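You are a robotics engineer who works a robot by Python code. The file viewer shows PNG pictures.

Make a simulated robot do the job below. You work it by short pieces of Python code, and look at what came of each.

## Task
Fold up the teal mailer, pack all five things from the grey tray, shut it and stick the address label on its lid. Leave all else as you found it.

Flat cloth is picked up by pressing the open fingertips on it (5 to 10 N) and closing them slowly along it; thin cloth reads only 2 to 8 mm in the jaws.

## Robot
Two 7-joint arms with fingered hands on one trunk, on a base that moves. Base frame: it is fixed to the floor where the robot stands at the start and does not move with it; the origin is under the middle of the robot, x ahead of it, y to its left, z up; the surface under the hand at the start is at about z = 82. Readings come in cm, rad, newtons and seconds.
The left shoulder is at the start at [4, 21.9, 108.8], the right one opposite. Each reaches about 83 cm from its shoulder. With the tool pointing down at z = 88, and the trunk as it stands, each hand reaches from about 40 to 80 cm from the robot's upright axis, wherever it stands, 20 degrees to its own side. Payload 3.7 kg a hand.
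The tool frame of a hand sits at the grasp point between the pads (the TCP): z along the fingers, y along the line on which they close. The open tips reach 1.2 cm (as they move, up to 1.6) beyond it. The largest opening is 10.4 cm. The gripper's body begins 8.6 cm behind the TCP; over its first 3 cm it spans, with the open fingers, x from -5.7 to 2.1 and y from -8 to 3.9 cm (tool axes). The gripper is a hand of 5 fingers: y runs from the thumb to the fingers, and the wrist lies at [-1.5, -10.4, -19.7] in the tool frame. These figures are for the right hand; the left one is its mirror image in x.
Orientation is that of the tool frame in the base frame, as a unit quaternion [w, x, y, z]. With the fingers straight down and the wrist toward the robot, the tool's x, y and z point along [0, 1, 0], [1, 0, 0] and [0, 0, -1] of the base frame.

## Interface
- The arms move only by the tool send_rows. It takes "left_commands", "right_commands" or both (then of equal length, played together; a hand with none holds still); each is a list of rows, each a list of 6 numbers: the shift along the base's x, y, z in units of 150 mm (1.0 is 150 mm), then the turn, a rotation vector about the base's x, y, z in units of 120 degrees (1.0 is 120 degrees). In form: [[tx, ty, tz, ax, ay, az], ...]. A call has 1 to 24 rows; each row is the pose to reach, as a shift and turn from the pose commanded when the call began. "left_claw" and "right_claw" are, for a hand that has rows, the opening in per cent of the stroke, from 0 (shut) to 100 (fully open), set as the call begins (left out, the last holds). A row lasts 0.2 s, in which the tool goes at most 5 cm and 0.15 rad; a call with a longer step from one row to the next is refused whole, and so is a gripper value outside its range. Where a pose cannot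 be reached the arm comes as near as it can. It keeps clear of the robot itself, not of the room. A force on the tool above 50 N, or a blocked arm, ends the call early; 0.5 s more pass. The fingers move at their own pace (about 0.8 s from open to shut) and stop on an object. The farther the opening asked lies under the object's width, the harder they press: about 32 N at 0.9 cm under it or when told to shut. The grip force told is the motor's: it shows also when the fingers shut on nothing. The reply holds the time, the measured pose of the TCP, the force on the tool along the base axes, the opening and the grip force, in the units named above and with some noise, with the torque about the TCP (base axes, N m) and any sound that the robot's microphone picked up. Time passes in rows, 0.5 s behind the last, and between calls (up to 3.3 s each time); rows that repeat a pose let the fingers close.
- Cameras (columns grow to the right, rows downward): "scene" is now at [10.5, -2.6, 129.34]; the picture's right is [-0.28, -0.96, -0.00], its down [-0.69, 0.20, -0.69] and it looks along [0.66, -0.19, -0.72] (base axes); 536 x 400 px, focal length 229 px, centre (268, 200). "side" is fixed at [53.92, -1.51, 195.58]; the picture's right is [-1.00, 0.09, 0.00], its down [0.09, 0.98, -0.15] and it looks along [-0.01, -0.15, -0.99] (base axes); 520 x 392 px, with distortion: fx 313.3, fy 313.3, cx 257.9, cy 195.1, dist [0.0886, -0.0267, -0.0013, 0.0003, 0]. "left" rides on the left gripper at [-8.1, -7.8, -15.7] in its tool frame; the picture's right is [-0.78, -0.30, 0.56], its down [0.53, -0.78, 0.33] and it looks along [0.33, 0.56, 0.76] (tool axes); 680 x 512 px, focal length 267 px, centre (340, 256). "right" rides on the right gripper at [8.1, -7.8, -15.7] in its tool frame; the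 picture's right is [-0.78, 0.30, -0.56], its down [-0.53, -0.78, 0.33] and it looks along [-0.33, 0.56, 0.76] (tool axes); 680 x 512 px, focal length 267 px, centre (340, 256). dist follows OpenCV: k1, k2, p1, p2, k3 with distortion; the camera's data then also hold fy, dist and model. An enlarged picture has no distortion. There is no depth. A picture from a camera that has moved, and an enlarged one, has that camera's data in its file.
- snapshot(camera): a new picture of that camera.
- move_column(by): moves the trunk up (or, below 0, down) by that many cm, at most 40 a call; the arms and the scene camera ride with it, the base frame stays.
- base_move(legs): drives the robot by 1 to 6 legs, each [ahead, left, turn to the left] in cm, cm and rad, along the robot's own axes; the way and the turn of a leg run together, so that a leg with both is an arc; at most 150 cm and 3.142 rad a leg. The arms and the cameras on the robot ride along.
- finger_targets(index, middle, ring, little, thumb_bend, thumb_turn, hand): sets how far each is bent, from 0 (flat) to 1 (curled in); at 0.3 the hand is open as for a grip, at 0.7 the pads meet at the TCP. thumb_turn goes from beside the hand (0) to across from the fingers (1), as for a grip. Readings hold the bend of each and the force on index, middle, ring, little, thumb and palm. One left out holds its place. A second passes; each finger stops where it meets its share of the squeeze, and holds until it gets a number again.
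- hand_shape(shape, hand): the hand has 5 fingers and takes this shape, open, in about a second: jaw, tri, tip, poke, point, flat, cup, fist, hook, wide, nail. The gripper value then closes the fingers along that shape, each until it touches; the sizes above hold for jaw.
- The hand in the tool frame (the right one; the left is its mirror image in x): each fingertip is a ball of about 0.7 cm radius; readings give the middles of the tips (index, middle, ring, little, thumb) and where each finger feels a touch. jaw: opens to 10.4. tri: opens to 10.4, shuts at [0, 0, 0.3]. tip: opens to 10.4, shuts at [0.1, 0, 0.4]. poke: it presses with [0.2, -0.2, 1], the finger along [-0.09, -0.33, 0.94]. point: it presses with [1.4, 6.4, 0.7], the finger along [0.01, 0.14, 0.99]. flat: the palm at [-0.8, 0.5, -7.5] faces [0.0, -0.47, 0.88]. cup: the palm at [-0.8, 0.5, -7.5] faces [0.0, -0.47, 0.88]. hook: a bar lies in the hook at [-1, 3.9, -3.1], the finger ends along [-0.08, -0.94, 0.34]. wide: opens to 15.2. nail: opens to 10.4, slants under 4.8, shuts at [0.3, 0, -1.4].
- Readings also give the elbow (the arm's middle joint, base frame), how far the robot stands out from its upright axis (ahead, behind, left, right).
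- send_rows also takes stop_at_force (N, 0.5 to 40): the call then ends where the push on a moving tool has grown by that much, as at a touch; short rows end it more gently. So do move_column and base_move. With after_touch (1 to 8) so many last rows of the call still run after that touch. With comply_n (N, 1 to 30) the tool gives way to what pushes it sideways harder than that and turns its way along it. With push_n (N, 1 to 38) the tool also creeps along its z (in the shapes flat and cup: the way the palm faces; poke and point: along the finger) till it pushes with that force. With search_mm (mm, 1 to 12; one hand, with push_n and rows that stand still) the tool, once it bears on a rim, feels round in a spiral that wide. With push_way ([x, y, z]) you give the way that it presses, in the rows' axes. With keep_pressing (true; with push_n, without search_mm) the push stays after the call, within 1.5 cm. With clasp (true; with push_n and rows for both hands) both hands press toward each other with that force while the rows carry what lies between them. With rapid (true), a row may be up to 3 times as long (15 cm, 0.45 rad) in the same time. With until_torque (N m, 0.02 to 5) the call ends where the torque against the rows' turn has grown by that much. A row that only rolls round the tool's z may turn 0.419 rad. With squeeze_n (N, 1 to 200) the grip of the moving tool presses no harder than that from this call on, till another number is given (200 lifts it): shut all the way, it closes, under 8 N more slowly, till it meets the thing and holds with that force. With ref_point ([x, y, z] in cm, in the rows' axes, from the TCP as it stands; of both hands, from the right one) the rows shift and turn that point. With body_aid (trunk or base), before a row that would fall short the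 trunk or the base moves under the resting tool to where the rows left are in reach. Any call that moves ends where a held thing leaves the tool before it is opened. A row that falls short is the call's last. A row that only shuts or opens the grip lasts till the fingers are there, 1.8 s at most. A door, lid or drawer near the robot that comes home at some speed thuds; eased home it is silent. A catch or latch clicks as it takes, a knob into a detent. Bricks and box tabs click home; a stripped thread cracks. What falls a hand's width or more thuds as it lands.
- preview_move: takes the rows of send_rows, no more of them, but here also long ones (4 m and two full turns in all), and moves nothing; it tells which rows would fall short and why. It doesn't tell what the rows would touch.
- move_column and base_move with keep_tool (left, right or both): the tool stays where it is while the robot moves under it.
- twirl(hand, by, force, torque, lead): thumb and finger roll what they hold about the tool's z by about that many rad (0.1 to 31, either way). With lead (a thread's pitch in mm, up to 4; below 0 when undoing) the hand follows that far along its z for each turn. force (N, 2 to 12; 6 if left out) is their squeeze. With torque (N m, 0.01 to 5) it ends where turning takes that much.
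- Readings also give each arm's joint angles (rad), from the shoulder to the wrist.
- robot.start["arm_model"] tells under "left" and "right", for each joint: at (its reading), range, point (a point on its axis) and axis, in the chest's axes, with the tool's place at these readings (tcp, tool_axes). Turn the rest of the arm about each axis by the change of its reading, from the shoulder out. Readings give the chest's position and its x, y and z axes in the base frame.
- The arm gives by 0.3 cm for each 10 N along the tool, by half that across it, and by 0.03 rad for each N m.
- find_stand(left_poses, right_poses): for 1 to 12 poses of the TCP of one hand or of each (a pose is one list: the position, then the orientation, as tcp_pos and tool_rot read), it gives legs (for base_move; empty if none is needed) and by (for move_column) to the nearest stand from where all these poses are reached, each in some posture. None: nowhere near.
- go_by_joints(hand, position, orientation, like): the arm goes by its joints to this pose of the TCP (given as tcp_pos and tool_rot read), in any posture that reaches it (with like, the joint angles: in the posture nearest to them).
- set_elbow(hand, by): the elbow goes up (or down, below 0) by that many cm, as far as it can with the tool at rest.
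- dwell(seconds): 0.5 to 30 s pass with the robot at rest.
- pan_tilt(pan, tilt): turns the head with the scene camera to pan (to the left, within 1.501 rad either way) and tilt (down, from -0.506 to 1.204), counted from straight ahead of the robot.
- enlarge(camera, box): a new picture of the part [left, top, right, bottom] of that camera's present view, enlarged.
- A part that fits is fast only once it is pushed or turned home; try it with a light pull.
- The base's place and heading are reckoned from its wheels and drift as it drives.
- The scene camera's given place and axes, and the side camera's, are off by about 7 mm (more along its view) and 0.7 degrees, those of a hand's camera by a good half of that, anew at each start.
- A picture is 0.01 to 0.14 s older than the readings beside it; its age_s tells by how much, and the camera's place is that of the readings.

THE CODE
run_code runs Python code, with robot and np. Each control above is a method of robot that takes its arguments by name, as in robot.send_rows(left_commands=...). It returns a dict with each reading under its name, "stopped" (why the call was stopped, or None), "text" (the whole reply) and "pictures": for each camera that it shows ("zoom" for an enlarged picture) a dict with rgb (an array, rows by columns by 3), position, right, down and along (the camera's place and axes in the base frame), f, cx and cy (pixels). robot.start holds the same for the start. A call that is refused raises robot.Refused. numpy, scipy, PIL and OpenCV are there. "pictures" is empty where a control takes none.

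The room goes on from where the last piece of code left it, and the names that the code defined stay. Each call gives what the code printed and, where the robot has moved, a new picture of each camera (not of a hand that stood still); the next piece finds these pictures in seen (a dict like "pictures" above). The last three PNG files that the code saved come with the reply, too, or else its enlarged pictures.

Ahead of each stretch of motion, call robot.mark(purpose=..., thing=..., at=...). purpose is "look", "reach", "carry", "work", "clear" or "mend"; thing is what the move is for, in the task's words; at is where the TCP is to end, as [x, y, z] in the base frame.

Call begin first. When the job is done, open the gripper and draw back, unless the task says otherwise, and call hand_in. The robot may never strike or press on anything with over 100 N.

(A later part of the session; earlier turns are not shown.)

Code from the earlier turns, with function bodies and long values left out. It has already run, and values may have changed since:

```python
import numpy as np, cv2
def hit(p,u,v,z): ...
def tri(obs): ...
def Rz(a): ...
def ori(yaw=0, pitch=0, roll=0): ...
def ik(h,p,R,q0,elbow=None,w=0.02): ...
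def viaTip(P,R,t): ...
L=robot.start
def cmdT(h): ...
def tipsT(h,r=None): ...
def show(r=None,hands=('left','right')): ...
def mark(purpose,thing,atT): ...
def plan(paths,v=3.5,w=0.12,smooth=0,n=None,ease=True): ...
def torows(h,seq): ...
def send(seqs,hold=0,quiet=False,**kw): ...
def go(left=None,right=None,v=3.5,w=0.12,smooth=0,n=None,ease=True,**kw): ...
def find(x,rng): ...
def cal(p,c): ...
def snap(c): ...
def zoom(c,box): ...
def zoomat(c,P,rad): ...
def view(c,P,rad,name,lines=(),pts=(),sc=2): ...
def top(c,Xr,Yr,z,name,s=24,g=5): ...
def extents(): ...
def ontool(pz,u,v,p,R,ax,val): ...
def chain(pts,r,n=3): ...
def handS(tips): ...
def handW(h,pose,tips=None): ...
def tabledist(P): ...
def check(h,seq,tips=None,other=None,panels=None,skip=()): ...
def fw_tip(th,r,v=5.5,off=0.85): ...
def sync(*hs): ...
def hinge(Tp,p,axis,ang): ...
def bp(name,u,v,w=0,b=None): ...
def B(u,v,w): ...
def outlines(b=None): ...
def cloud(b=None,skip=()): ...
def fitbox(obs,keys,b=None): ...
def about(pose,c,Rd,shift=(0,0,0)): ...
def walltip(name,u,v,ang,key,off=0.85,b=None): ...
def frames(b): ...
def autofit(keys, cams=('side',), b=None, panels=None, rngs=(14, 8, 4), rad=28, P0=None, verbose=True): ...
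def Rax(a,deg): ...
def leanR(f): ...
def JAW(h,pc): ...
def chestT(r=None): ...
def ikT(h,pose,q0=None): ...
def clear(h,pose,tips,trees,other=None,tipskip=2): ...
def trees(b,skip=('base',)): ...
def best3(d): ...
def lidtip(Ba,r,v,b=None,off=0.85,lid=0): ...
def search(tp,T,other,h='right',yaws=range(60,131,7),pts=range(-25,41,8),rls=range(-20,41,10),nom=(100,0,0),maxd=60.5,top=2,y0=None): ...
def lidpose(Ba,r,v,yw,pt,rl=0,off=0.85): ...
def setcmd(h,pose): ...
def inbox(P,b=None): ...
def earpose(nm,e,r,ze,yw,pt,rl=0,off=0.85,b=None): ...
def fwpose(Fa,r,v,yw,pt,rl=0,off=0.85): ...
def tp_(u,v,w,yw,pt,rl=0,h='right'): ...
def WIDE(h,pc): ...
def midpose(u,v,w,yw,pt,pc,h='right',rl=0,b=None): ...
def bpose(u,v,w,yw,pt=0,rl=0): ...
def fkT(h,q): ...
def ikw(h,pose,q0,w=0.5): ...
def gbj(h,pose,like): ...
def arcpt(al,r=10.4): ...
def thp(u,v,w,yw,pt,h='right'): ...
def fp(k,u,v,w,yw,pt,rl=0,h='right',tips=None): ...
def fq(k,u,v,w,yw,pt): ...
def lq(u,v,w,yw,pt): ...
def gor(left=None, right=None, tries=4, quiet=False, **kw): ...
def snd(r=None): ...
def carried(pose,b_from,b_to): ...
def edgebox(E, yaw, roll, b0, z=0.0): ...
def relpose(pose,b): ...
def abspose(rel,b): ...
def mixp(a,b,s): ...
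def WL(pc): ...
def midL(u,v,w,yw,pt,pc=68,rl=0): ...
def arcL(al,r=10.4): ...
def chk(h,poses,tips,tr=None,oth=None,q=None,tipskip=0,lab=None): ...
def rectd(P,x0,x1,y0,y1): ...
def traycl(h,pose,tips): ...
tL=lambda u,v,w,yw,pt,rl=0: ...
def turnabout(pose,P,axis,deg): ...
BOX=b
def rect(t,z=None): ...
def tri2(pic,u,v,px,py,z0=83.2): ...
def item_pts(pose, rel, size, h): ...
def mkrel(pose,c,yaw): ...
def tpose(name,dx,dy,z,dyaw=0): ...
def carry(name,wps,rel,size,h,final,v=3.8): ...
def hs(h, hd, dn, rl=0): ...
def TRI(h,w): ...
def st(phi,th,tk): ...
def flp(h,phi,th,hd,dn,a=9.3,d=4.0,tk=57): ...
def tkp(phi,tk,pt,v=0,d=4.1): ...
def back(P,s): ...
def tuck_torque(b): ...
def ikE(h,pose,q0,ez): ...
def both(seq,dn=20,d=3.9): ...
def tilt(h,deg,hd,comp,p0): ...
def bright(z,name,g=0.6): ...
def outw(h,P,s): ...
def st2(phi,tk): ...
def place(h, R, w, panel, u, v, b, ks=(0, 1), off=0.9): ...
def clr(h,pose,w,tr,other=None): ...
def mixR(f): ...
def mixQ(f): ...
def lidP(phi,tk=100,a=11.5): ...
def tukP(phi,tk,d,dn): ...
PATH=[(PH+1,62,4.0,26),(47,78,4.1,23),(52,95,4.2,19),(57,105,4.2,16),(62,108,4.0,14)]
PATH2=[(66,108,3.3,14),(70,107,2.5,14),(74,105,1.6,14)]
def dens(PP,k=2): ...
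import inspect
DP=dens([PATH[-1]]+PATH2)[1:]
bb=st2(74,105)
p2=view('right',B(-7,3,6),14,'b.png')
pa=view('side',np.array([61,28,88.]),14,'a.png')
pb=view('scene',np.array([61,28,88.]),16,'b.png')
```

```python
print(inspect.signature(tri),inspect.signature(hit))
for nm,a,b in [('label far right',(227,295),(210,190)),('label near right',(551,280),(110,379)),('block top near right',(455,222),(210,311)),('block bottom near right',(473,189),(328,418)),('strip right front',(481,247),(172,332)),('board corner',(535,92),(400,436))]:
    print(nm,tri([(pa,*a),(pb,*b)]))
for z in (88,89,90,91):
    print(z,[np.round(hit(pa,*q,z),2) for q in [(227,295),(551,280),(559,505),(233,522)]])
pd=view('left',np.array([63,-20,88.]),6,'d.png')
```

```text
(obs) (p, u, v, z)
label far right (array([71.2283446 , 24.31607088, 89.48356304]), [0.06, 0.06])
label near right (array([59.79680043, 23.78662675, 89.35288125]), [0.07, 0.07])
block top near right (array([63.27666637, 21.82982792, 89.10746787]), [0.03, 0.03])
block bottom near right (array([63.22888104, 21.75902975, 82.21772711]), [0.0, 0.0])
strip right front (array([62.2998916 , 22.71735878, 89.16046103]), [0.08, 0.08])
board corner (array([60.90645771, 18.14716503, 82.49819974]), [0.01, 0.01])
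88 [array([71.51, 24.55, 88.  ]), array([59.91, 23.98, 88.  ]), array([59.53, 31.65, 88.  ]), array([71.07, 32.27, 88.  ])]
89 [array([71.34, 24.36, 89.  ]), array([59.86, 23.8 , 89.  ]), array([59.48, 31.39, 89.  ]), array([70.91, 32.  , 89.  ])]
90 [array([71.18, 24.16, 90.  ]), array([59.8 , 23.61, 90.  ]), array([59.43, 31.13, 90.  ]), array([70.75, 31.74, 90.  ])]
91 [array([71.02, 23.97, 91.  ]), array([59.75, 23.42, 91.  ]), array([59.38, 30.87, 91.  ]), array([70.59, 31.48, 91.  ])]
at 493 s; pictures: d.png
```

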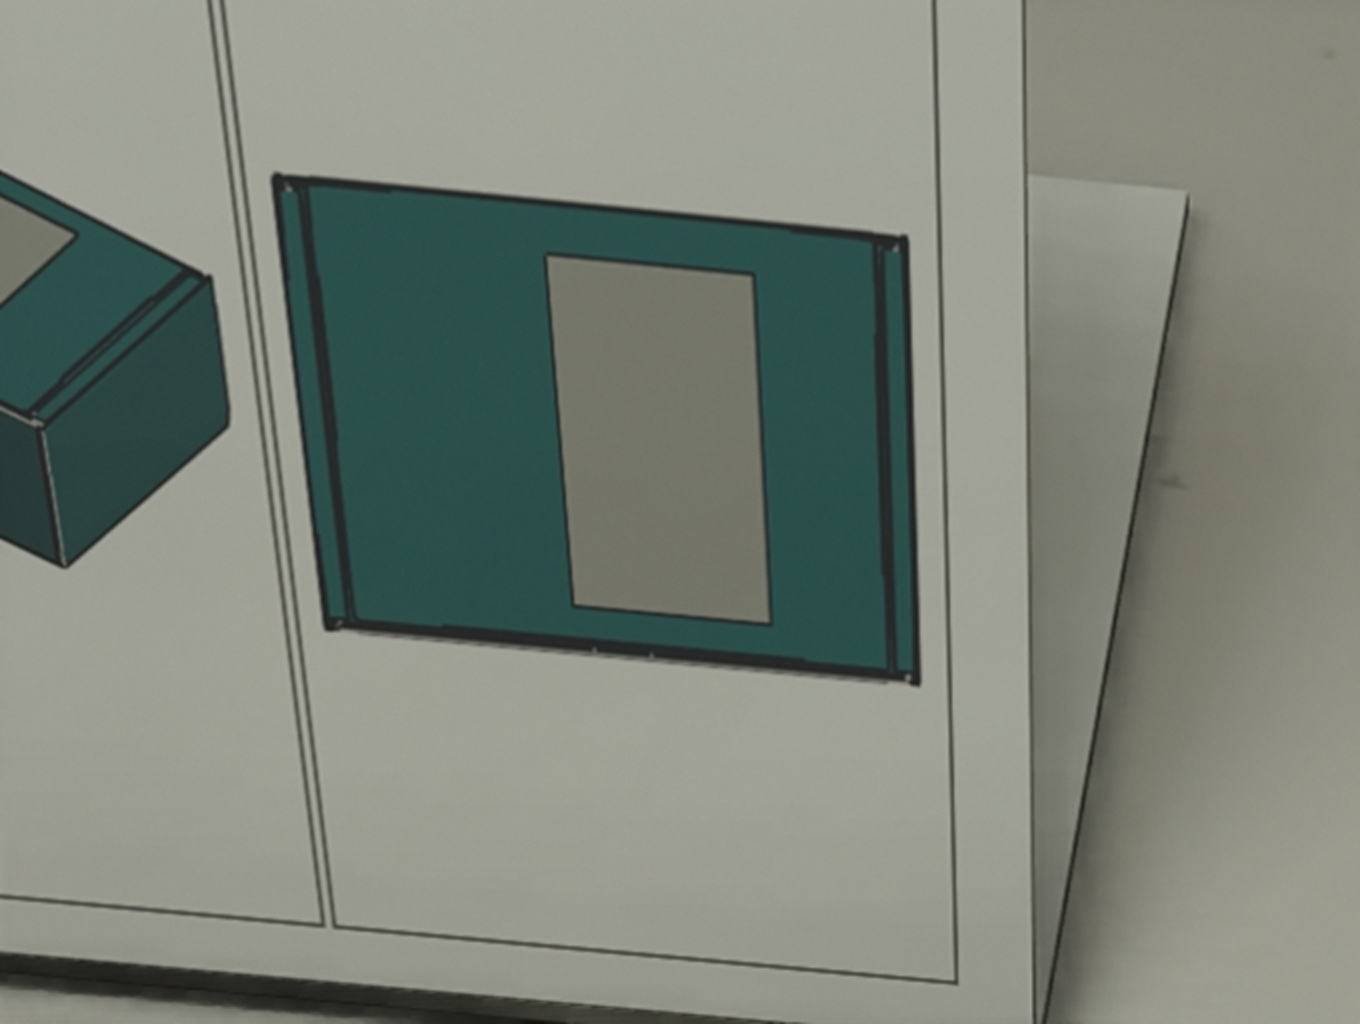

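```python
import cv2
H=cv2.getPerspectiveTransform(np.float32([(275,174),(907,237),(918,683),(327,628)]),np.float32([(7.3,11.4),(7.3,-11.4),(-7.3,-11.4),(-7.3,11.4)]))
print(cv2.perspectiveTransform(np.float32([[(545,254),(754,274),(771,625),(573,605)]]),H))
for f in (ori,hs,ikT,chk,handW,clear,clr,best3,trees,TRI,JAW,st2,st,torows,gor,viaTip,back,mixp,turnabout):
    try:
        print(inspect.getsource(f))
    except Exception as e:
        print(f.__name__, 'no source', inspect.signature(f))
am=robot.start['arm_model']['left']
print([ (j['range']) for j in (am['joints'] if 'joints' in am else am)] if True else '')
```

```text
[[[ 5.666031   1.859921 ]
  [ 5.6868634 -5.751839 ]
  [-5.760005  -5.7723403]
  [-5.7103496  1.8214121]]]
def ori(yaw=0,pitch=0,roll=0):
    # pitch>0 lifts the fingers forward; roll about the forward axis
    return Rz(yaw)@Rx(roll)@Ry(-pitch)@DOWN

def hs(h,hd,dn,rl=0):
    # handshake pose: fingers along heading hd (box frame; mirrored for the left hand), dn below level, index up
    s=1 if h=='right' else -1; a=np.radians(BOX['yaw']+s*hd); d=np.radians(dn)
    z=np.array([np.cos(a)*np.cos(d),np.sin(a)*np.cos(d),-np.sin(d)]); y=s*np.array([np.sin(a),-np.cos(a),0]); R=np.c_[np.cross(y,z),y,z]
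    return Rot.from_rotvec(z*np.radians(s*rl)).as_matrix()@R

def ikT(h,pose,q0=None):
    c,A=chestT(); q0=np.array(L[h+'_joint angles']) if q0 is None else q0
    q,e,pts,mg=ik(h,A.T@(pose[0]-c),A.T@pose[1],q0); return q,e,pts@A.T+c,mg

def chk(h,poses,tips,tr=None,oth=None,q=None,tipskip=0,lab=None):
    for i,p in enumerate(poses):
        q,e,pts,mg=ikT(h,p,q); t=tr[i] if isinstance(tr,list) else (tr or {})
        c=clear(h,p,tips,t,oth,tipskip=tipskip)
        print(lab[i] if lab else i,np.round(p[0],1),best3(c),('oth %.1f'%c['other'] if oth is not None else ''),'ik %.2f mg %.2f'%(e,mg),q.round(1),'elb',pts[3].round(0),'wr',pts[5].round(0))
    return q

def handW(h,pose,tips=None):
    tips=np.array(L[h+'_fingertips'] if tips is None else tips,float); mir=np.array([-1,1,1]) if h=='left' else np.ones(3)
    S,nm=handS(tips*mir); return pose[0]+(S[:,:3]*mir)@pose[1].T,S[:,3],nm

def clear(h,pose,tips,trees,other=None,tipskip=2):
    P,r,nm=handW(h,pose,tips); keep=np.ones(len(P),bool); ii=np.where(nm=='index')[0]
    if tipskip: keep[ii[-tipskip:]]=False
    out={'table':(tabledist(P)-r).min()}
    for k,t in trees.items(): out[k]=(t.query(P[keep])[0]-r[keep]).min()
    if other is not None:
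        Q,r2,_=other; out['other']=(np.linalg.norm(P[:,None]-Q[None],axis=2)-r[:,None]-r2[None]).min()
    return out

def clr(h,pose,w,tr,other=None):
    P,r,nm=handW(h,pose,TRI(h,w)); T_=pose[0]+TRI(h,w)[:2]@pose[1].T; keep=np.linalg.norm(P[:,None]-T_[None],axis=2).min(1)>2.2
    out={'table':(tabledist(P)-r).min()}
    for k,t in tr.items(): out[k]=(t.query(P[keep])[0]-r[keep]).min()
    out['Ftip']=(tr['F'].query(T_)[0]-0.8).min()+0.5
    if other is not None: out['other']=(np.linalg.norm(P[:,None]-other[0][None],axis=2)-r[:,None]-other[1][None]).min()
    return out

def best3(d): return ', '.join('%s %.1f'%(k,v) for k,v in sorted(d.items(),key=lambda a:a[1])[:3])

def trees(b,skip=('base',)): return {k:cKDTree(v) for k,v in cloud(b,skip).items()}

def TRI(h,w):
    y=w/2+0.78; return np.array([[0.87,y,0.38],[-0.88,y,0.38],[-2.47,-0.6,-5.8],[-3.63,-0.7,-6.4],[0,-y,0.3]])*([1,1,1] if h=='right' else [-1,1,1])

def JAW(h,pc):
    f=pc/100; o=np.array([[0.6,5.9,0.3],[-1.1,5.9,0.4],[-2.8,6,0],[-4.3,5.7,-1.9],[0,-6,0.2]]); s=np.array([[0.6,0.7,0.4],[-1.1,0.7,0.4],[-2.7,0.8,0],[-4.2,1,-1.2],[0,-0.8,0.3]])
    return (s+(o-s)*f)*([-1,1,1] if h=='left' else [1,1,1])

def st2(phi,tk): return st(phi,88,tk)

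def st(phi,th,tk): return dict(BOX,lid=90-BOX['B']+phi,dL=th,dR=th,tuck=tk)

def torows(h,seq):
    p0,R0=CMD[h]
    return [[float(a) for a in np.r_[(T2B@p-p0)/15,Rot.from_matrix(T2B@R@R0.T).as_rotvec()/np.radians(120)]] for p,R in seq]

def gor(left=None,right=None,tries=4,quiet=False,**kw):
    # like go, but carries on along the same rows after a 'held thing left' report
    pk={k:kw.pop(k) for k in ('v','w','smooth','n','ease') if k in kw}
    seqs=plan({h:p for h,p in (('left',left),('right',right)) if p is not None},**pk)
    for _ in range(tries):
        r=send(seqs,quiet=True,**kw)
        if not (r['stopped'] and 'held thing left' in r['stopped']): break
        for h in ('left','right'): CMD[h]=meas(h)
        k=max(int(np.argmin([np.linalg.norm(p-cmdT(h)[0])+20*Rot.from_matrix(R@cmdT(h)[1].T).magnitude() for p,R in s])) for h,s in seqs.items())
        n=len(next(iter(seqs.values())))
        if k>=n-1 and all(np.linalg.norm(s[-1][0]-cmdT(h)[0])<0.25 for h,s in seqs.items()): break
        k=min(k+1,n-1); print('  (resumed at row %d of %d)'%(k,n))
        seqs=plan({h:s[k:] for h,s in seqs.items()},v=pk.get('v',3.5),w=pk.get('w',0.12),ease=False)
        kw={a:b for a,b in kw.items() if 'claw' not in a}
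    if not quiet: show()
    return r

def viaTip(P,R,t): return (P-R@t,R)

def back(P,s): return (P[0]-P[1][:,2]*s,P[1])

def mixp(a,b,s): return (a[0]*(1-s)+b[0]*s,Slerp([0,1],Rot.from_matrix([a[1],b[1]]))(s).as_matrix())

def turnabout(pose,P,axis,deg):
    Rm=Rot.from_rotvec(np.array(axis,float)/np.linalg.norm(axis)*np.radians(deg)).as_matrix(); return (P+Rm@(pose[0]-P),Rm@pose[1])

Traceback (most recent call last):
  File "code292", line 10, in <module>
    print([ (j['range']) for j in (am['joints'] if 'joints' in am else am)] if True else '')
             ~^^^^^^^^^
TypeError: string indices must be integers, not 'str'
at 493 s; pictures: none, as the robot has not moved
```

```python
print(am.keys() if hasattr(am,'keys') else type(am)); print(am.get('range') if hasattr(am,'get') else None)
pr,Rr_=cmdT('right')
uh=Rz(BOX['yaw'])@np.array([1.,0,0]); vh=Rz(BOX['yaw'])@np.array([0,1.,0]); zh=np.array([0,0,1.])
RW=[(pr-uh*3.5-vh*1.0+zh*0.5,Rr_),(pr-uh*5-vh*9+zh*3,hs('right',8,18,-35)),(pr-uh*5-vh*20+zh*12,hs('right',15,30,-20))]
LW=[lidP(p) for p in (78,82,86,89)]
sq=plan({'left':LW,'right':RW},v=3,w=0.1,smooth=1)
print(len(sq['left']))
q=None
for i,(a,b_) in enumerate(zip(sq['left'],sq['right'])):
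    ph=74+15*(i+1)/len(sq['left'])
    oth=handW('left',a); c=clear('right',b_,None,trees(st2(ph,95)),oth,0); q,e,pts,mg=ikT('right',b_,q)
    print(i,b_[0].round(1),best3(c),round(e,2),round(mg,2),pts[3].round(0))
print(robot.preview_move(left_commands=torows('left',sq['left']),right_commands=torows('right',sq['right']))['text'])
```

```text
dict_keys(['at', 'range', 'point', 'axis', 'slides', 'tcp', 'tool_axes'])
[[-1.15192, 2.96706], [-0.40143, 2.56563], [-2.56563, 2.56563], [0.03491, 2.51327], [-2.86234, 2.86234], [-2.00713, 2.00713], [-3.00197, 3.00197]]
10
0 [ 31.1 -38.3  88.1] tuck 1.5, lid 1.7, table 2.2 0.0 0.49 [ -8. -61.  88.]
1 [ 29.2 -40.1  88.7] tuck 3.7, lid 3.8, F 3.9 0.0 0.49 [-10. -63.  89.]
2 [ 29.  -42.9  89.5] tuck 4.3, lid 4.3, F 4.7 0.0 0.46 [-12. -64.  89.]
3 [ 28.8 -45.6  90.4] lid 5.0, tuck 5.1, sR 5.3 0.0 0.38 [-14. -64.  90.]
4 [ 28.9 -48.2  91.7] lid 6.7, sR 6.7, tuck 6.9 0.0 0.28 [-18. -62.  90.]
5 [ 29.1 -50.4  93.5] F 7.8, lid 8.4, tuck 8.4 0.0 0.17 [-20. -58.  90.]
6 [ 29.4 -52.7  95.4] F 8.7, lid 8.9, tuck 8.9 0.01 0.08 [-20. -60.  90.]
7 [ 29.7 -54.9  97.2] sR 9.9, F 10.0, lid 10.1 0.01 0.01 [-18. -61.  90.]
8 [ 30.  -57.1  99.1] sR 11.5, F 11.7, tR 11.8 1.18 0.0 [-16. -65.  91.]
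9 [ 30.1 -58.1  99.9] sR 12.4, F 12.6, tR 12.6 1.58 0.0 [-16. -64.  90.]
right hand would fall short: row 9, 10 (row 9: joint 4 at its end (1 is at the shoulder); short by 2.9 cm and 0.07 rad; the last pose is in reach with the trunk moved by 5.0 cm; with body_aid the robot looks for a place from which the rows are in reach)
left fingertips at the last pose, as now bent (base frame): [[34.1, -34.9, 90.7], [33.7, -33.6, 89.6], [27.0, -30.3, 94.6], [26.6, -29.0, 94.4], [22.9, -36.9, 92.4]]
right fingertips at the last pose, as now bent (base frame): [[27.6, -65.0, 102.1], [27.1, -65.7, 100.8], [18.8, -62.6, 100.5], [17.8, -63.2, 99.8], [22.3, -55.8, 98.2]]
at 493 s; pictures: scene, side
```

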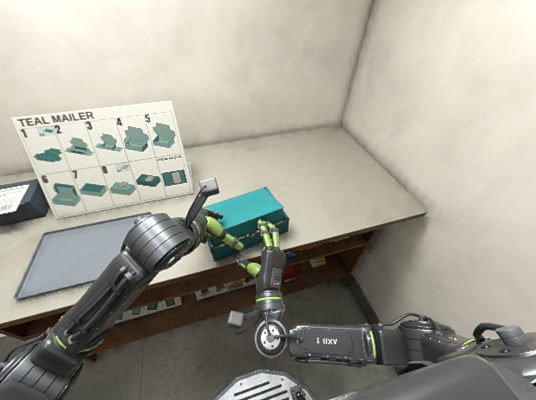

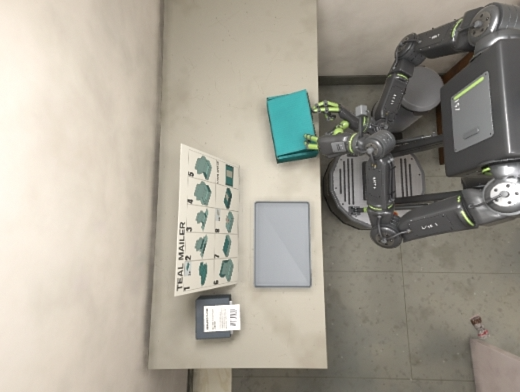

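```python
LC=[hit(pa,*q,89.35) for q in [(227,295),(551,280),(559,505),(233,522)]]
LC=np.array(LC); lc=LC.mean(0); ld=(LC[0]+LC[3]-LC[1]-LC[2])/2; LL=np.linalg.norm(ld); ld/=LL; lyaw=np.degrees(np.arctan2(ld[1],ld[0])); print(lc,LL,lyaw)
def pinchR(yaw,dn,up):
    # up=True: palm up (fingers beneath)
    a=np.radians(yaw); d=np.radians(dn); z=np.array([np.cos(a)*np.cos(d),np.sin(a)*np.cos(d),-np.sin(d)]); n=np.array([np.cos(a)*np.sin(d),np.sin(a)*np.sin(d),np.cos(d)])
    y=-n if up else n; return np.c_[np.cross(y,z),y,z]
def ikS(h,pose,stand,q0):
    c,A=chestT(); c=c+np.array(stand,float)
    q,e,pts,mg=ik(h,A.T@(pose[0]-c),A.T@pose[1],q0); return q,e,pts@A.T+c,mg
ql=np.array(L['left_joint angles'])
G0=lc-ld*(LL/2-1.2)
for up,dn in ((True,0),(False,25)):
  for psi in (0,-20,20):
    for stand in ((0,0,0),(0,0,-12),(0,12,0),(0,20,0)):
        best=None
        for q0 in (ql,[0.8,0.5,0,0.6,0,0,0],[0.8,0.5,-1,0.6,1,0.5,-2],[0.8,0.5,1,0.6,-1,0.5,2]):
            r=ikS('left',(G0,pinchR(lyaw+psi,dn,up)),stand,np.array(q0,float))
            if best is None or r[1]-r[3]*.1<best[1]-best[3]*.1: best=r
        r=best; r2=ikS('left',(B(-4.5,-2,9),pinchR(BOX['yaw']+psi,12,up)),stand,r[0])
        print(up,psi,stand,'pick e%.2f mg%.2f'%(r[1],r[3]),r[0].round(1),'| place e%.2f mg%.2f'%(r2[1],r2[3]),r2[0].round(1),r2[2][3].round(0))
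```

```text
[65.3609045  27.80820251 89.35      ] 11.43407785278109 2.928091012999274
True 0 (0, 0, 0) pick e0.02 mg0.29 [ 1.1  0.7 -1.2  0.3 -1.1  0.5 -0.8] | place e0.00 mg0.19 [ 1.5 -0.2 -1.9  1.5 -2.3  1.5  2. ] [ 23. -16. 115.]
True 0 (0, 0, -12) pick e0.00 mg0.70 [ 1.3  0.9 -1.3  0.7 -1.5  0.6 -0.3] | place e0.00 mg0.21 [ 1.8 -0.2 -1.8  1.6 -2.   1.5  2. ] [ 23. -16. 113.]
True 0 (0, 12, 0) pick e0.00 mg0.70 [ 1.1  0.9 -1.4  1.  -2.2  0.4  0.5] | place e3.74 mg0.00 [ 1.1 -0.4 -1.6  1.2 -2.7  1.6  1.7] [ 19. -10. 106.]
True 0 (0, 20, 0) pick e0.00 mg0.93 [ 1.2  0.8 -1.6  1.2  0.6 -0.5 -2.1] | place e10.14 mg0.00 [ 1.1 -0.4 -1.6  1.2  0.4 -1.5 -1.5] [ 19.  -2. 106.]
True -20 (0, 0, 0) pick e3.41 mg0.10 [ 1.1  0.6  0.5  0.1  0.7 -0.9  1.8] | place e8.64 mg0.00 [ 0.  -0.4 -0.5  1.9 -0.3 -1.4  3. ] [ -4. -21.  89.]
True -20 (0, 0, -12) pick e1.36 mg0.11 [ 1.4  0.6  0.6  0.1  0.4 -1.1  1.9] | place e10.69 mg0.00 [ 0.3 -0.4 -0.5  2.1 -0.3 -1.7  3. ] [  3. -21.  79.]
True -20 (0, 12, 0) pick e0.00 mg0.68 [ 1.   0.8 -1.1  0.7 -1.2  0.6 -0.9] | place e0.01 mg0.03 [ 1.3 -0.4 -1.8  1.2 -2.5  1.3  1.6] [ 21.  -9. 111.]
True -20 (0, 20, 0) pick e0.00 mg0.98 [ 1.1  0.8 -1.3  1.  -1.6  0.4 -0.3] | place e5.40 mg0.00 [ 1.1 -0.4 -1.6  1.2 -2.7  1.3  1.4] [ 19.  -2. 106.]
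True 20 (0, 0, 0) pick e0.00 mg0.58 [ 1.2  0.8 -1.6  0.6 -2.1  0.4  0.7] | place e0.01 mg0.03 [ 1.4 -0.4 -1.8  1.2 -2.3  1.7  2.1] [ 21. -21. 113.]
True 20 (0, 0, -12) pick e0.00 mg0.77 [ 1.5  0.9 -1.6  0.9 -2.1  0.6  0.7] | place e0.01 mg0.04 [ 1.8 -0.4 -1.8  1.3 -1.9  1.7  2.1] [ 21. -21. 112.]
True 20 (0, 12, 0) pick e0.00 mg0.98 [ 1.2  0.7 -1.4  1.   0.5 -0.7 -1.9] | place e8.38 mg0.00 [ 1.2 -0.4 -1.6  1.2  0.5 -1.7 -1.2] [ 19. -10. 107.]
True 20 (0, 20, 0) pick e0.00 mg1.05 [ 1.1  0.6 -1.4  1.1  0.4 -0.9 -1.8] | place e14.80 mg0.00 [ 1.2 -0.4 -1.6  1.2  0.5 -1.6 -1.2] [ 19.  -2. 107.]
False 0 (0, 0, 0) pick e3.23 mg0.10 [ 0.9  0.5  0.7  0.1 -1.2  0.8  0.8] | place e0.00 mg0.24 [ 0.4 -0.2 -1.3  1.2  1.4  1.4 -1.4] [  5. -14.  90.]
False 0 (0, 0, -12) pick e0.00 mg0.44 [ 0.9  0.6  0.3  0.5 -1.1  0.6  1.2] | place e0.00 mg0.28 [ 0.5 -0.1 -1.3  1.6 -1.5 -1.4  1.4] [  9. -13.  79.]
False 0 (0, 12, 0) pick e0.00 mg0.61 [ 0.7  0.5 -0.3  0.6  0.1  0.5  0.4] | place e3.50 mg0.00 [ 0.6 -0.4 -1.6  0.9  1.8  1.6 -1.3] [  9. -10.  95.]
False 0 (0, 20, 0) pick e0.00 mg0.88 [ 0.6  0.6 -0.7  0.9  1.2  0.5 -0.3] | place e9.61 mg0.00 [ 0.6 -0.4 -1.6  0.9  1.8  1.5 -1.4] [ 9. -2. 95.]
False -20 (0, 0, 0) pick e7.57 mg0.10 [ 0.9  0.6  0.5  0.1 -1.2  1.   1. ] | place e0.00 mg0.41 [ 0.2  0.  -1.   1.4  1.2  0.9 -1.2] [ 1. -9. 87.]
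False -20 (0, 0, -12) pick e4.07 mg0.10 [ 1.1  0.7  0.3  0.1 -1.3  1.   1.2] | place e0.00 mg0.42 [ 0.3  0.  -1.   1.8  1.6  0.8 -1.7] [ 4. -9. 76.]
False -20 (0, 12, 0) pick e2.09 mg0.10 [ 0.9  0.5  0.5  0.1 -1.2  1.   0.9] | place e0.01 mg0.10 [ 0.6 -0.3 -1.4  1.   1.5  1.3 -1.2] [ 9. -7. 93.]
False -20 (0, 20, 0) pick e0.00 mg0.46 [ 0.7  0.4  0.2  0.5 -0.9  0.8  1. ] | place e4.20 mg0.00 [ 0.6 -0.4 -1.6  0.9  1.7  1.2 -1.2] [10. -2. 95.]
False 20 (0, 0, 0) pick e0.71 mg0.11 [ 1.   0.4  0.8  0.1 -0.8  0.7  0.3] | place e0.31 mg0.00 [ 0.6 -0.4 -1.5  0.8  1.8  1.9 -1.4] [ 10. -22.  95.]
False 20 (0, 0, -12) pick e0.00 mg0.83 [0.7 0.5 0.1 0.9 0.2 0.1 0.1] | place e0.01 mg0.04 [ 0.6 -0.4 -1.2  1.2  1.5  1.7 -1.8] [  9. -20.  82.]
False 20 (0, 12, 0) pick e0.00 mg0.78 [ 0.6  0.4 -0.4  0.8  1.3  0.5 -0.7] | place e9.31 mg0.00 [ 0.6 -0.4 -1.6  0.9  1.8  1.8 -1.5] [ 10. -10.  95.]
False 20 (0, 20, 0) pick e0.00 mg0.86 [ 0.7  0.5 -0.7  1.  -1.4 -0.8  2.1] | place e15.47 mg0.00 [ 0.6 -0.4 -1.6  1.  -1.3 -1.7  1.6] [ 9. -2. 95.]
at 493 s; pictures: none, as the robot has not moved
```

```python
RRd=hs('right',70,50,12)
rdy=(B(-6,-24,20),RRd)
RW=[(pr-uh*3.0-vh*1.5+zh*0.5,Rr_),(pr-uh*3.5-vh*9+zh*3,hs('right',18,18,-35)),(pr-uh*1.5-vh*18+zh*8,hs('right',42,32,-14)),rdy]
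sq=plan({'right':RW},v=3.2,w=0.12,smooth=1); n=len(sq['right']); print(n)
phs=np.interp(np.arange(1,n+1),[0,1,n-2,n],[74,74.3,84,85])
sq['left']=[lidP(p) for p in phs]
q=None
for i,(a,b_) in enumerate(zip(sq['left'],sq['right'])):
    oth=handW('left',a); c=clear('right',b_,None,trees(st2(phs[i],95)),oth,0); q,e,pts,mg=ikT('right',b_,q)
    print(i,b_[0].round(1),best3(c),'oth %.1f'%c['other'],round(e,2),round(mg,2),pts[3].round(0),pts[5].round(0))
print(robot.preview_move(left_commands=torows('left',sq['left']),right_commands=torows('right',sq['right']))['text'])
```

```text
13
0 [ 31.2 -38.6  88.1] tuck 1.5, lid 1.7, table 2.2 oth 5.6 0.0 0.49 [ -8. -61.  88.] [  9. -38.  85.]
1 [ 29.9 -41.1  88.9] tuck 3.0, lid 3.1, F 3.5 oth 7.4 0.0 0.48 [-10. -64.  89.] [  8. -41.  86.]
2 [ 30.  -44.   89.9] lid 3.0, tuck 3.0, dR 3.8 oth 8.2 0.0 0.42 [-13. -65.  90.] [  8. -45.  88.]
3 [ 30.3 -46.9  90.9] lid 3.6, tuck 3.8, dR 4.2 oth 9.1 0.0 0.34 [-19. -59.  90.] [  8. -49.  90.]
4 [ 31.  -49.1  92.1] lid 4.9, tuck 5.2, dR 5.3 oth 10.2 0.0 0.25 [-20. -58.  90.] [  9. -52.  93.]
5 [ 31.7 -51.2  93.3] lid 6.7, dR 6.9, F 7.0 oth 11.7 0.0 0.2 [-18. -63.  90.] [ 10. -56.  96.]
6 [ 32.4 -53.3  94.5] sR 7.5, F 7.6, lid 7.7 oth 13.7 0.0 0.18 [-16. -65.  91.] [ 12. -59.  99.]
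7 [ 33.2 -55.3  95.7] sR 8.5, lid 8.5, tuck 8.7 oth 15.9 0.0 0.21 [-13. -65.  90.] [ 13. -63. 102.]
8 [ 34.3 -56.9  97.1] lid 9.7, sR 9.8, tuck 9.9 oth 18.0 0.0 0.25 [-10. -69.  92.] [ 16. -65. 106.]
9 [ 35.5 -58.4  98.5] lid 11.4, sR 11.5, tuck 11.6 oth 20.2 0.0 0.32 [ -8. -76.  99.] [ 18. -67. 110.]
10 [ 36.7 -59.9 100. ] lid 13.4, sR 13.5, tR 13.7 oth 22.5 0.0 0.42 [ -5. -81. 107.] [ 21. -69. 113.]
11 [ 37.9 -61.4 101.5] lid 15.7, sR 15.8, tR 15.9 oth 24.9 0.0 0.54 [ -3. -82. 111.] [ 24. -71. 116.]
12 [ 38.4 -62.1 102.1] sR 16.8, lid 16.8, tR 16.9 oth 26.0 0.0 0.61 [ -2. -82. 113.] [ 25. -72. 118.]
every row is in reach
left fingertips at the last pose, as now bent (base frame): [[34.2, -34.9, 91.5], [33.8, -33.6, 90.4], [27.1, -30.3, 95.3], [26.7, -29.0, 95.1], [23.0, -36.9, 93.2]]
right fingertips at the last pose, as now bent (base frame): [[37.9, -67.2, 101.7], [37.2, -68.2, 100.6], [29.7, -70.1, 105.0], [28.9, -71.1, 104.7], [27.6, -62.6, 102.8]]
at 493 s; pictures: scene, side
```

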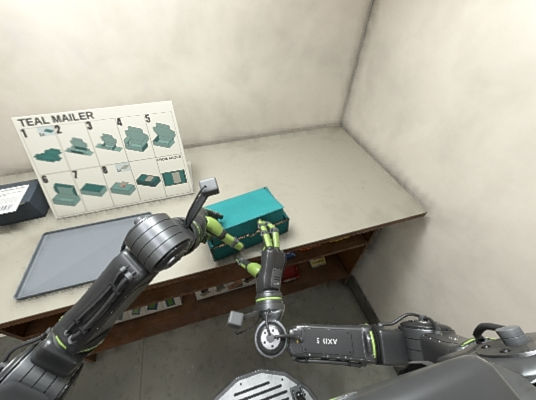

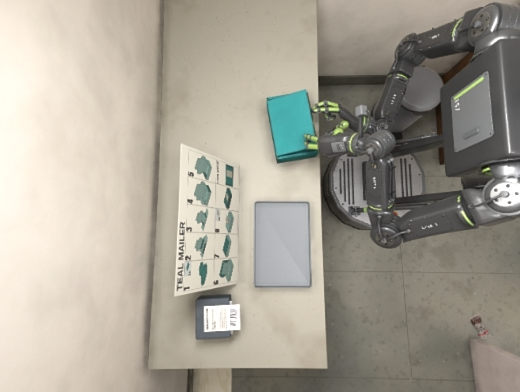

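```python
RRd=hs('right',45,48,5)
rdy=(B(-4,-21,20),RRd)
RW=[(pr-uh*3.0-vh*1.5+zh*0.5,Rr_),(pr-uh*3.5-vh*8+zh*3,hs('right',15,18,-35)),(pr-uh*1.0-vh*16+zh*8,hs('right',30,32,-15)),rdy]
sq=plan({'right':RW},v=3.2,w=0.12,smooth=1); n=len(sq['right']); print(n)
phs=np.interp(np.arange(1,n+1),[0,1,n-2,n],[74,74.3,84,85])
sq['left']=[lidP(p) for p in phs]
q=None;ok=True
for i,(a,b_) in enumerate(zip(sq['left'],sq['right'])):
    oth=handW('left',a); c=clear('right',b_,None,trees(st2(phs[i],95)),oth,0); q,e,pts,mg=ikT('right',b_,q)
    print(i,b_[0].round(1),best3(c),'oth %.1f'%c['other'],round(e,2),round(mg,2),pts[3].round(0),pts[5].round(0))
    ok&=min(c.values())>1.2 and pts[3][1]>-80
pv=robot.preview_move(left_commands=torows('left',sq['left']),right_commands=torows('right',sq['right']))['text']; print(pv[:200])
if ok and pv.startswith('every row'):
    mark('work','mailer lid',sq['left'][-1][0])
    send(sq)
```

```text
11
0 [ 31.2 -38.6  88.1] tuck 1.5, lid 1.7, table 2.2 oth 5.7 0.0 0.49 [ -8. -62.  88.] [  9. -38.  85.]
1 [ 29.9 -41.1  89. ] tuck 3.1, lid 3.1, F 3.6 oth 7.3 0.0 0.48 [-10. -64.  89.] [  8. -40.  86.]
2 [ 30.  -44.   90.1] lid 3.1, tuck 3.1, dR 3.9 oth 7.8 0.0 0.41 [-14. -65.  90.] [  8. -44.  89.]
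3 [ 30.4 -46.8  91.4] lid 3.7, tuck 4.0, dR 4.4 oth 8.4 0.0 0.3 [-20. -57.  89.] [  8. -48.  91.]
4 [ 31.4 -49.   92.8] lid 5.3, tuck 5.6, dR 5.6 oth 9.3 0.0 0.2 [-18. -59.  89.] [  9. -51.  95.]
5 [ 32.4 -51.2  94.2] F 6.6, lid 6.6, tuck 6.6 oth 11.0 0.01 0.14 [-16. -62.  90.] [ 11. -54.  99.]
6 [ 33.4 -53.3  95.7] lid 7.0, tuck 7.0, sR 7.4 oth 13.2 0.01 0.11 [-13. -64.  90.] [ 12. -57. 102.]
7 [ 35.2 -55.   97.5] lid 7.7, tuck 7.8, dR 8.2 oth 15.6 0.01 0.13 [ -8. -68.  91.] [ 15. -59. 106.]
8 [ 37.2 -56.6  99.4] lid 9.6, tuck 9.8, dR 9.9 oth 18.3 0.0 0.2 [ -4. -75.  98.] [ 18. -61. 111.]
9 [ 39.1 -58.2 101.3] lid 12.1, dR 12.3, tuck 12.3 oth 21.1 0.0 0.32 [ -0. -79. 105.] [ 22. -62. 115.]
10 [ 40.  -58.9 102.1] lid 13.4, dR 13.6, tuck 13.6 oth 22.5 0.0 0.38 [  1. -80. 109.] [ 23. -63. 116.]
every row is in reach
left fingertips at the last pose, as now bent (base frame): [[34.2, -34.9, 91.5], [33.8, -33.6, 90.4], [27.1, -30.3, 95.3], [26.7, -29.0, 95.1], [23.0, -36.9, 93.2]]
right finger
at 493 s; pictures: scene, side
```

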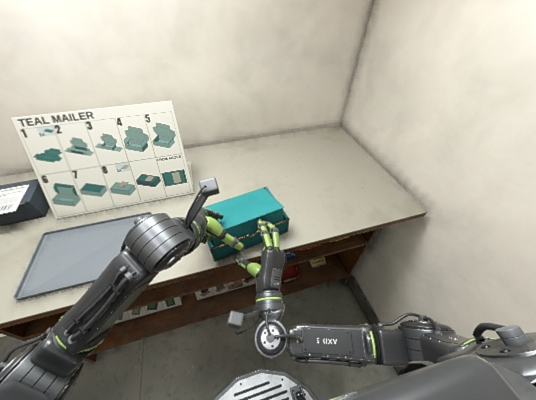

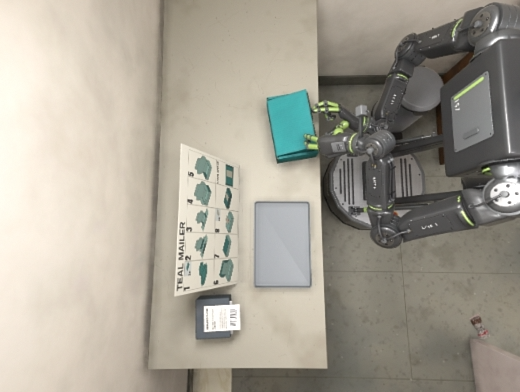

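```python
mark('work','mailer lid',sq['left'][-1][0])
send(sq); print(L.get('heard'))
```

```text
t 495.6 stopped: None | chest [-11.  -29.4 118.1]
  left T [ 31.68 -32.77  92.33] dcmd [0.03 0.05 0.02] drot 0.009 F [ 0.6 -1.2  2.8] w 10.12 ff [0.1, 2.9, 0.0, 0.0, 0.0, 0.0] elb [12.  1. 94.] q [ 0.6   0.31 -0.89  2.16  0.3  -1.62  1.71]
  right T [ 39.96 -58.89 102.23] dcmd [-0.06 -0.03  0.1 ] drot 0.004 F [ 0.4  0.  -0.3] w 9.58 ff [0.0, 0.1, 0.0, 0.0, 0.1, 0.0] elb [  1. -81. 112.] q [ 0.86  1.3  -0.82  2.14  0.82 -1.07  1.88]
  > left_touch: [-, [1.22, 5.87, 1.28], -, -, -]
  > left joints allow a turn about the tool's z of: [1.396, -1.222]
  > right joints allow a turn about the tool's z of: [1.745, -0.698]
None
at 496 s; pictures: scene, right, left, side
```

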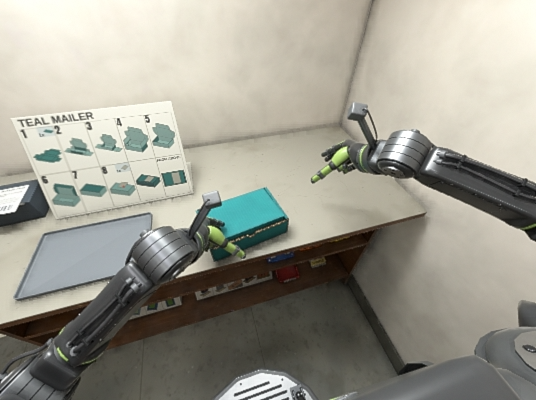

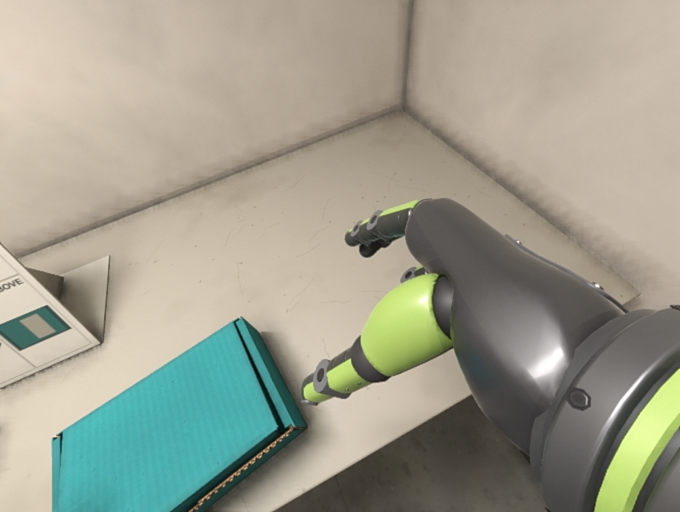

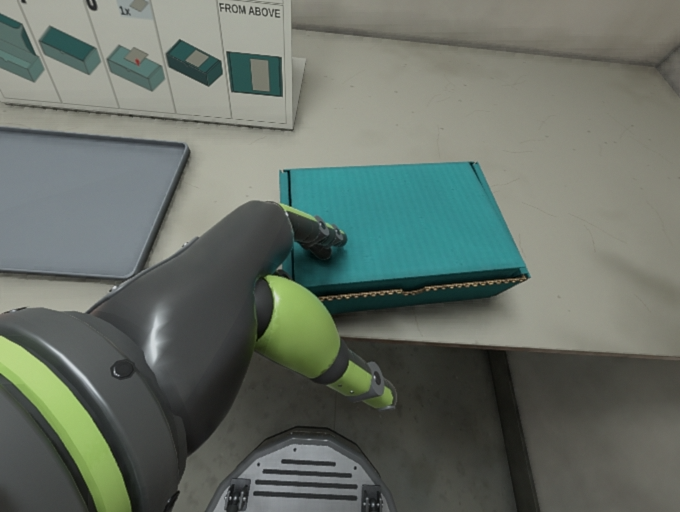

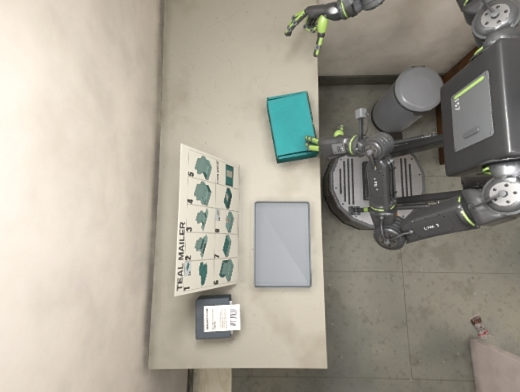

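```python
mark('work','mailer lid',lidP(92)[0])
send({'left':[lidP(p) for p in (86.5,88,89.5,91,92,93)]},stop_at_force=4); print(L.get('heard'))
print(tipsT('left').round(2), inbox(tipsT('left')[1]) if True else '')
```

```text
t 497.6 stopped: stopped in row 6 (left hand): the force on the tool changed by as much as was asked; the commanded pose now lies on the row's line, as far along as the tool got | chest [-11.  -29.4 118.1]
  left T [ 31.64 -32.7   91.02] dcmd [0. 0. 0.] drot 0.000 F [-0.2 -0.1  3.3] w 10.12 ff [0.0, 2.3, 0.0, 0.0, 0.0, 0.0] elb [10.  1. 93.] q [ 0.57  0.32 -0.9   2.15  0.27 -1.57  1.7 ]
  right T [ 40.16 -58.87 102.15] dcmd [ 0.14 -0.01  0.02] drot 0.007 F [ 0.8 -0.6 -0.2] w 9.58 ff [0.1, 0.0, 0.0, 0.1, 0.1, 0.0] elb [  1. -81. 112.] q [ 0.85  1.3  -0.82  2.15  0.81 -1.07  1.89]
  > left_touch: [-, [1.3, 6.04, 1.09], -, -, -]
  > left joints allow a turn about the tool's z of: [1.396, -1.396]
  > stopped in row 6 (left hand): the force on the tool changed by as much as was asked; the commanded pose now lies on the row's line, as far along as the tool got
None
[[ 37.25 -31.69  90.33]
 [ 36.67 -30.45  89.15]
 [ 29.76 -27.71  94.13]
 [ 29.22 -26.53  93.9 ]
 [ 26.18 -34.7   91.9 ]] [-3.80683468  7.60812092  6.92663565]
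at 498 s; pictures: scene, left, side
```

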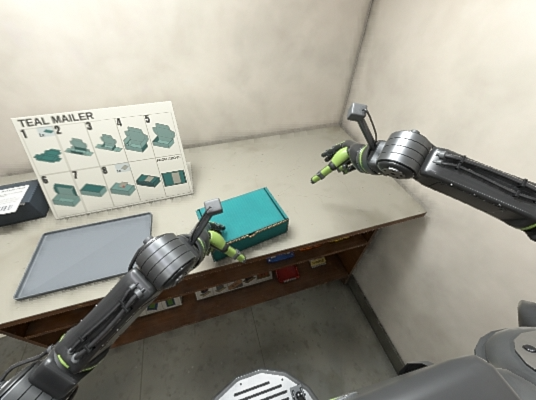

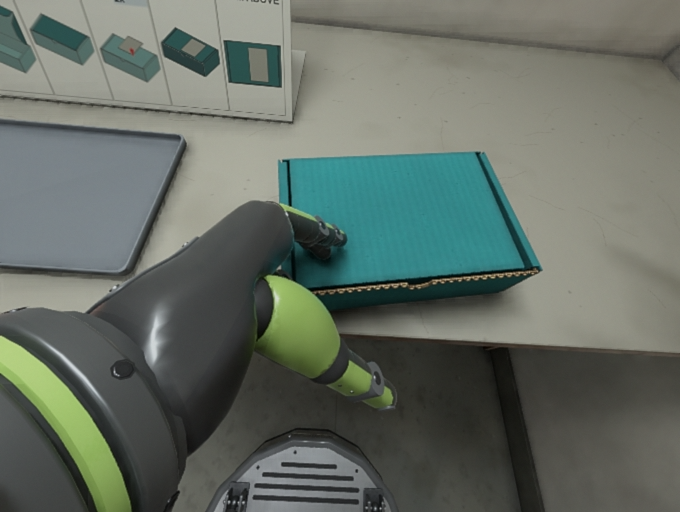

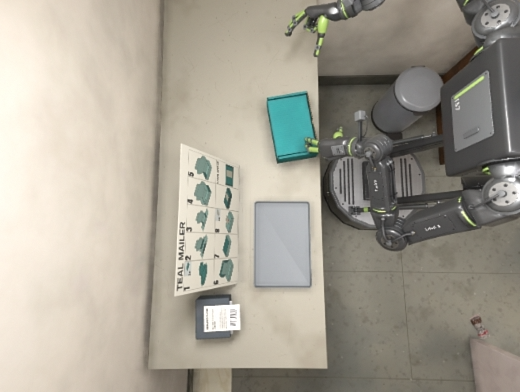

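```python
pl,Rl_=cmdT('left')
up1=(pl+np.array([0,2.0,5.0]),Rl_)
mark('clear','mailer lid',up1[0])
go(left=[(pl+np.array([0,0.2,1.5]),Rl_),up1],v=2.0,smooth=1)
p1=view('left',B(0,0,6),15,'a.png'); p2=view('scene',B(0,0,6),15,'b.png'); p3=view('right',B(-2,-6,6),12,'c.png')
```

```text
t 498.8 stopped: None | chest [-11.  -29.4 118.1]
  left T [ 31.5  -30.82  95.8 ] dcmd [-0.14 -0.13 -0.22] drot 0.012 F [-0.2 -0.4  0.5] w 10.17 ff [0.0, 0.0, 0.0, 0.0, 0.0, 0.0] elb [13.  1. 95.] q [ 0.64  0.32 -0.8   2.23  0.39 -1.72  1.69]
  right T [ 40.16 -58.87 102.14] dcmd [ 0.14 -0.01  0.01] drot 0.007 F [ 0.6 -0.1  0.5] w 9.58 ff [0.0, 0.1, 0.1, 0.0, 0.0, 0.1] elb [  1. -81. 112.] q [ 0.85  1.3  -0.82  2.15  0.81 -1.07  1.89]
  > left joints allow a turn about the tool's z of: [1.396, -1.222]
at 499 s; pictures: scene, left, side, a.png, b.png, c.png
```

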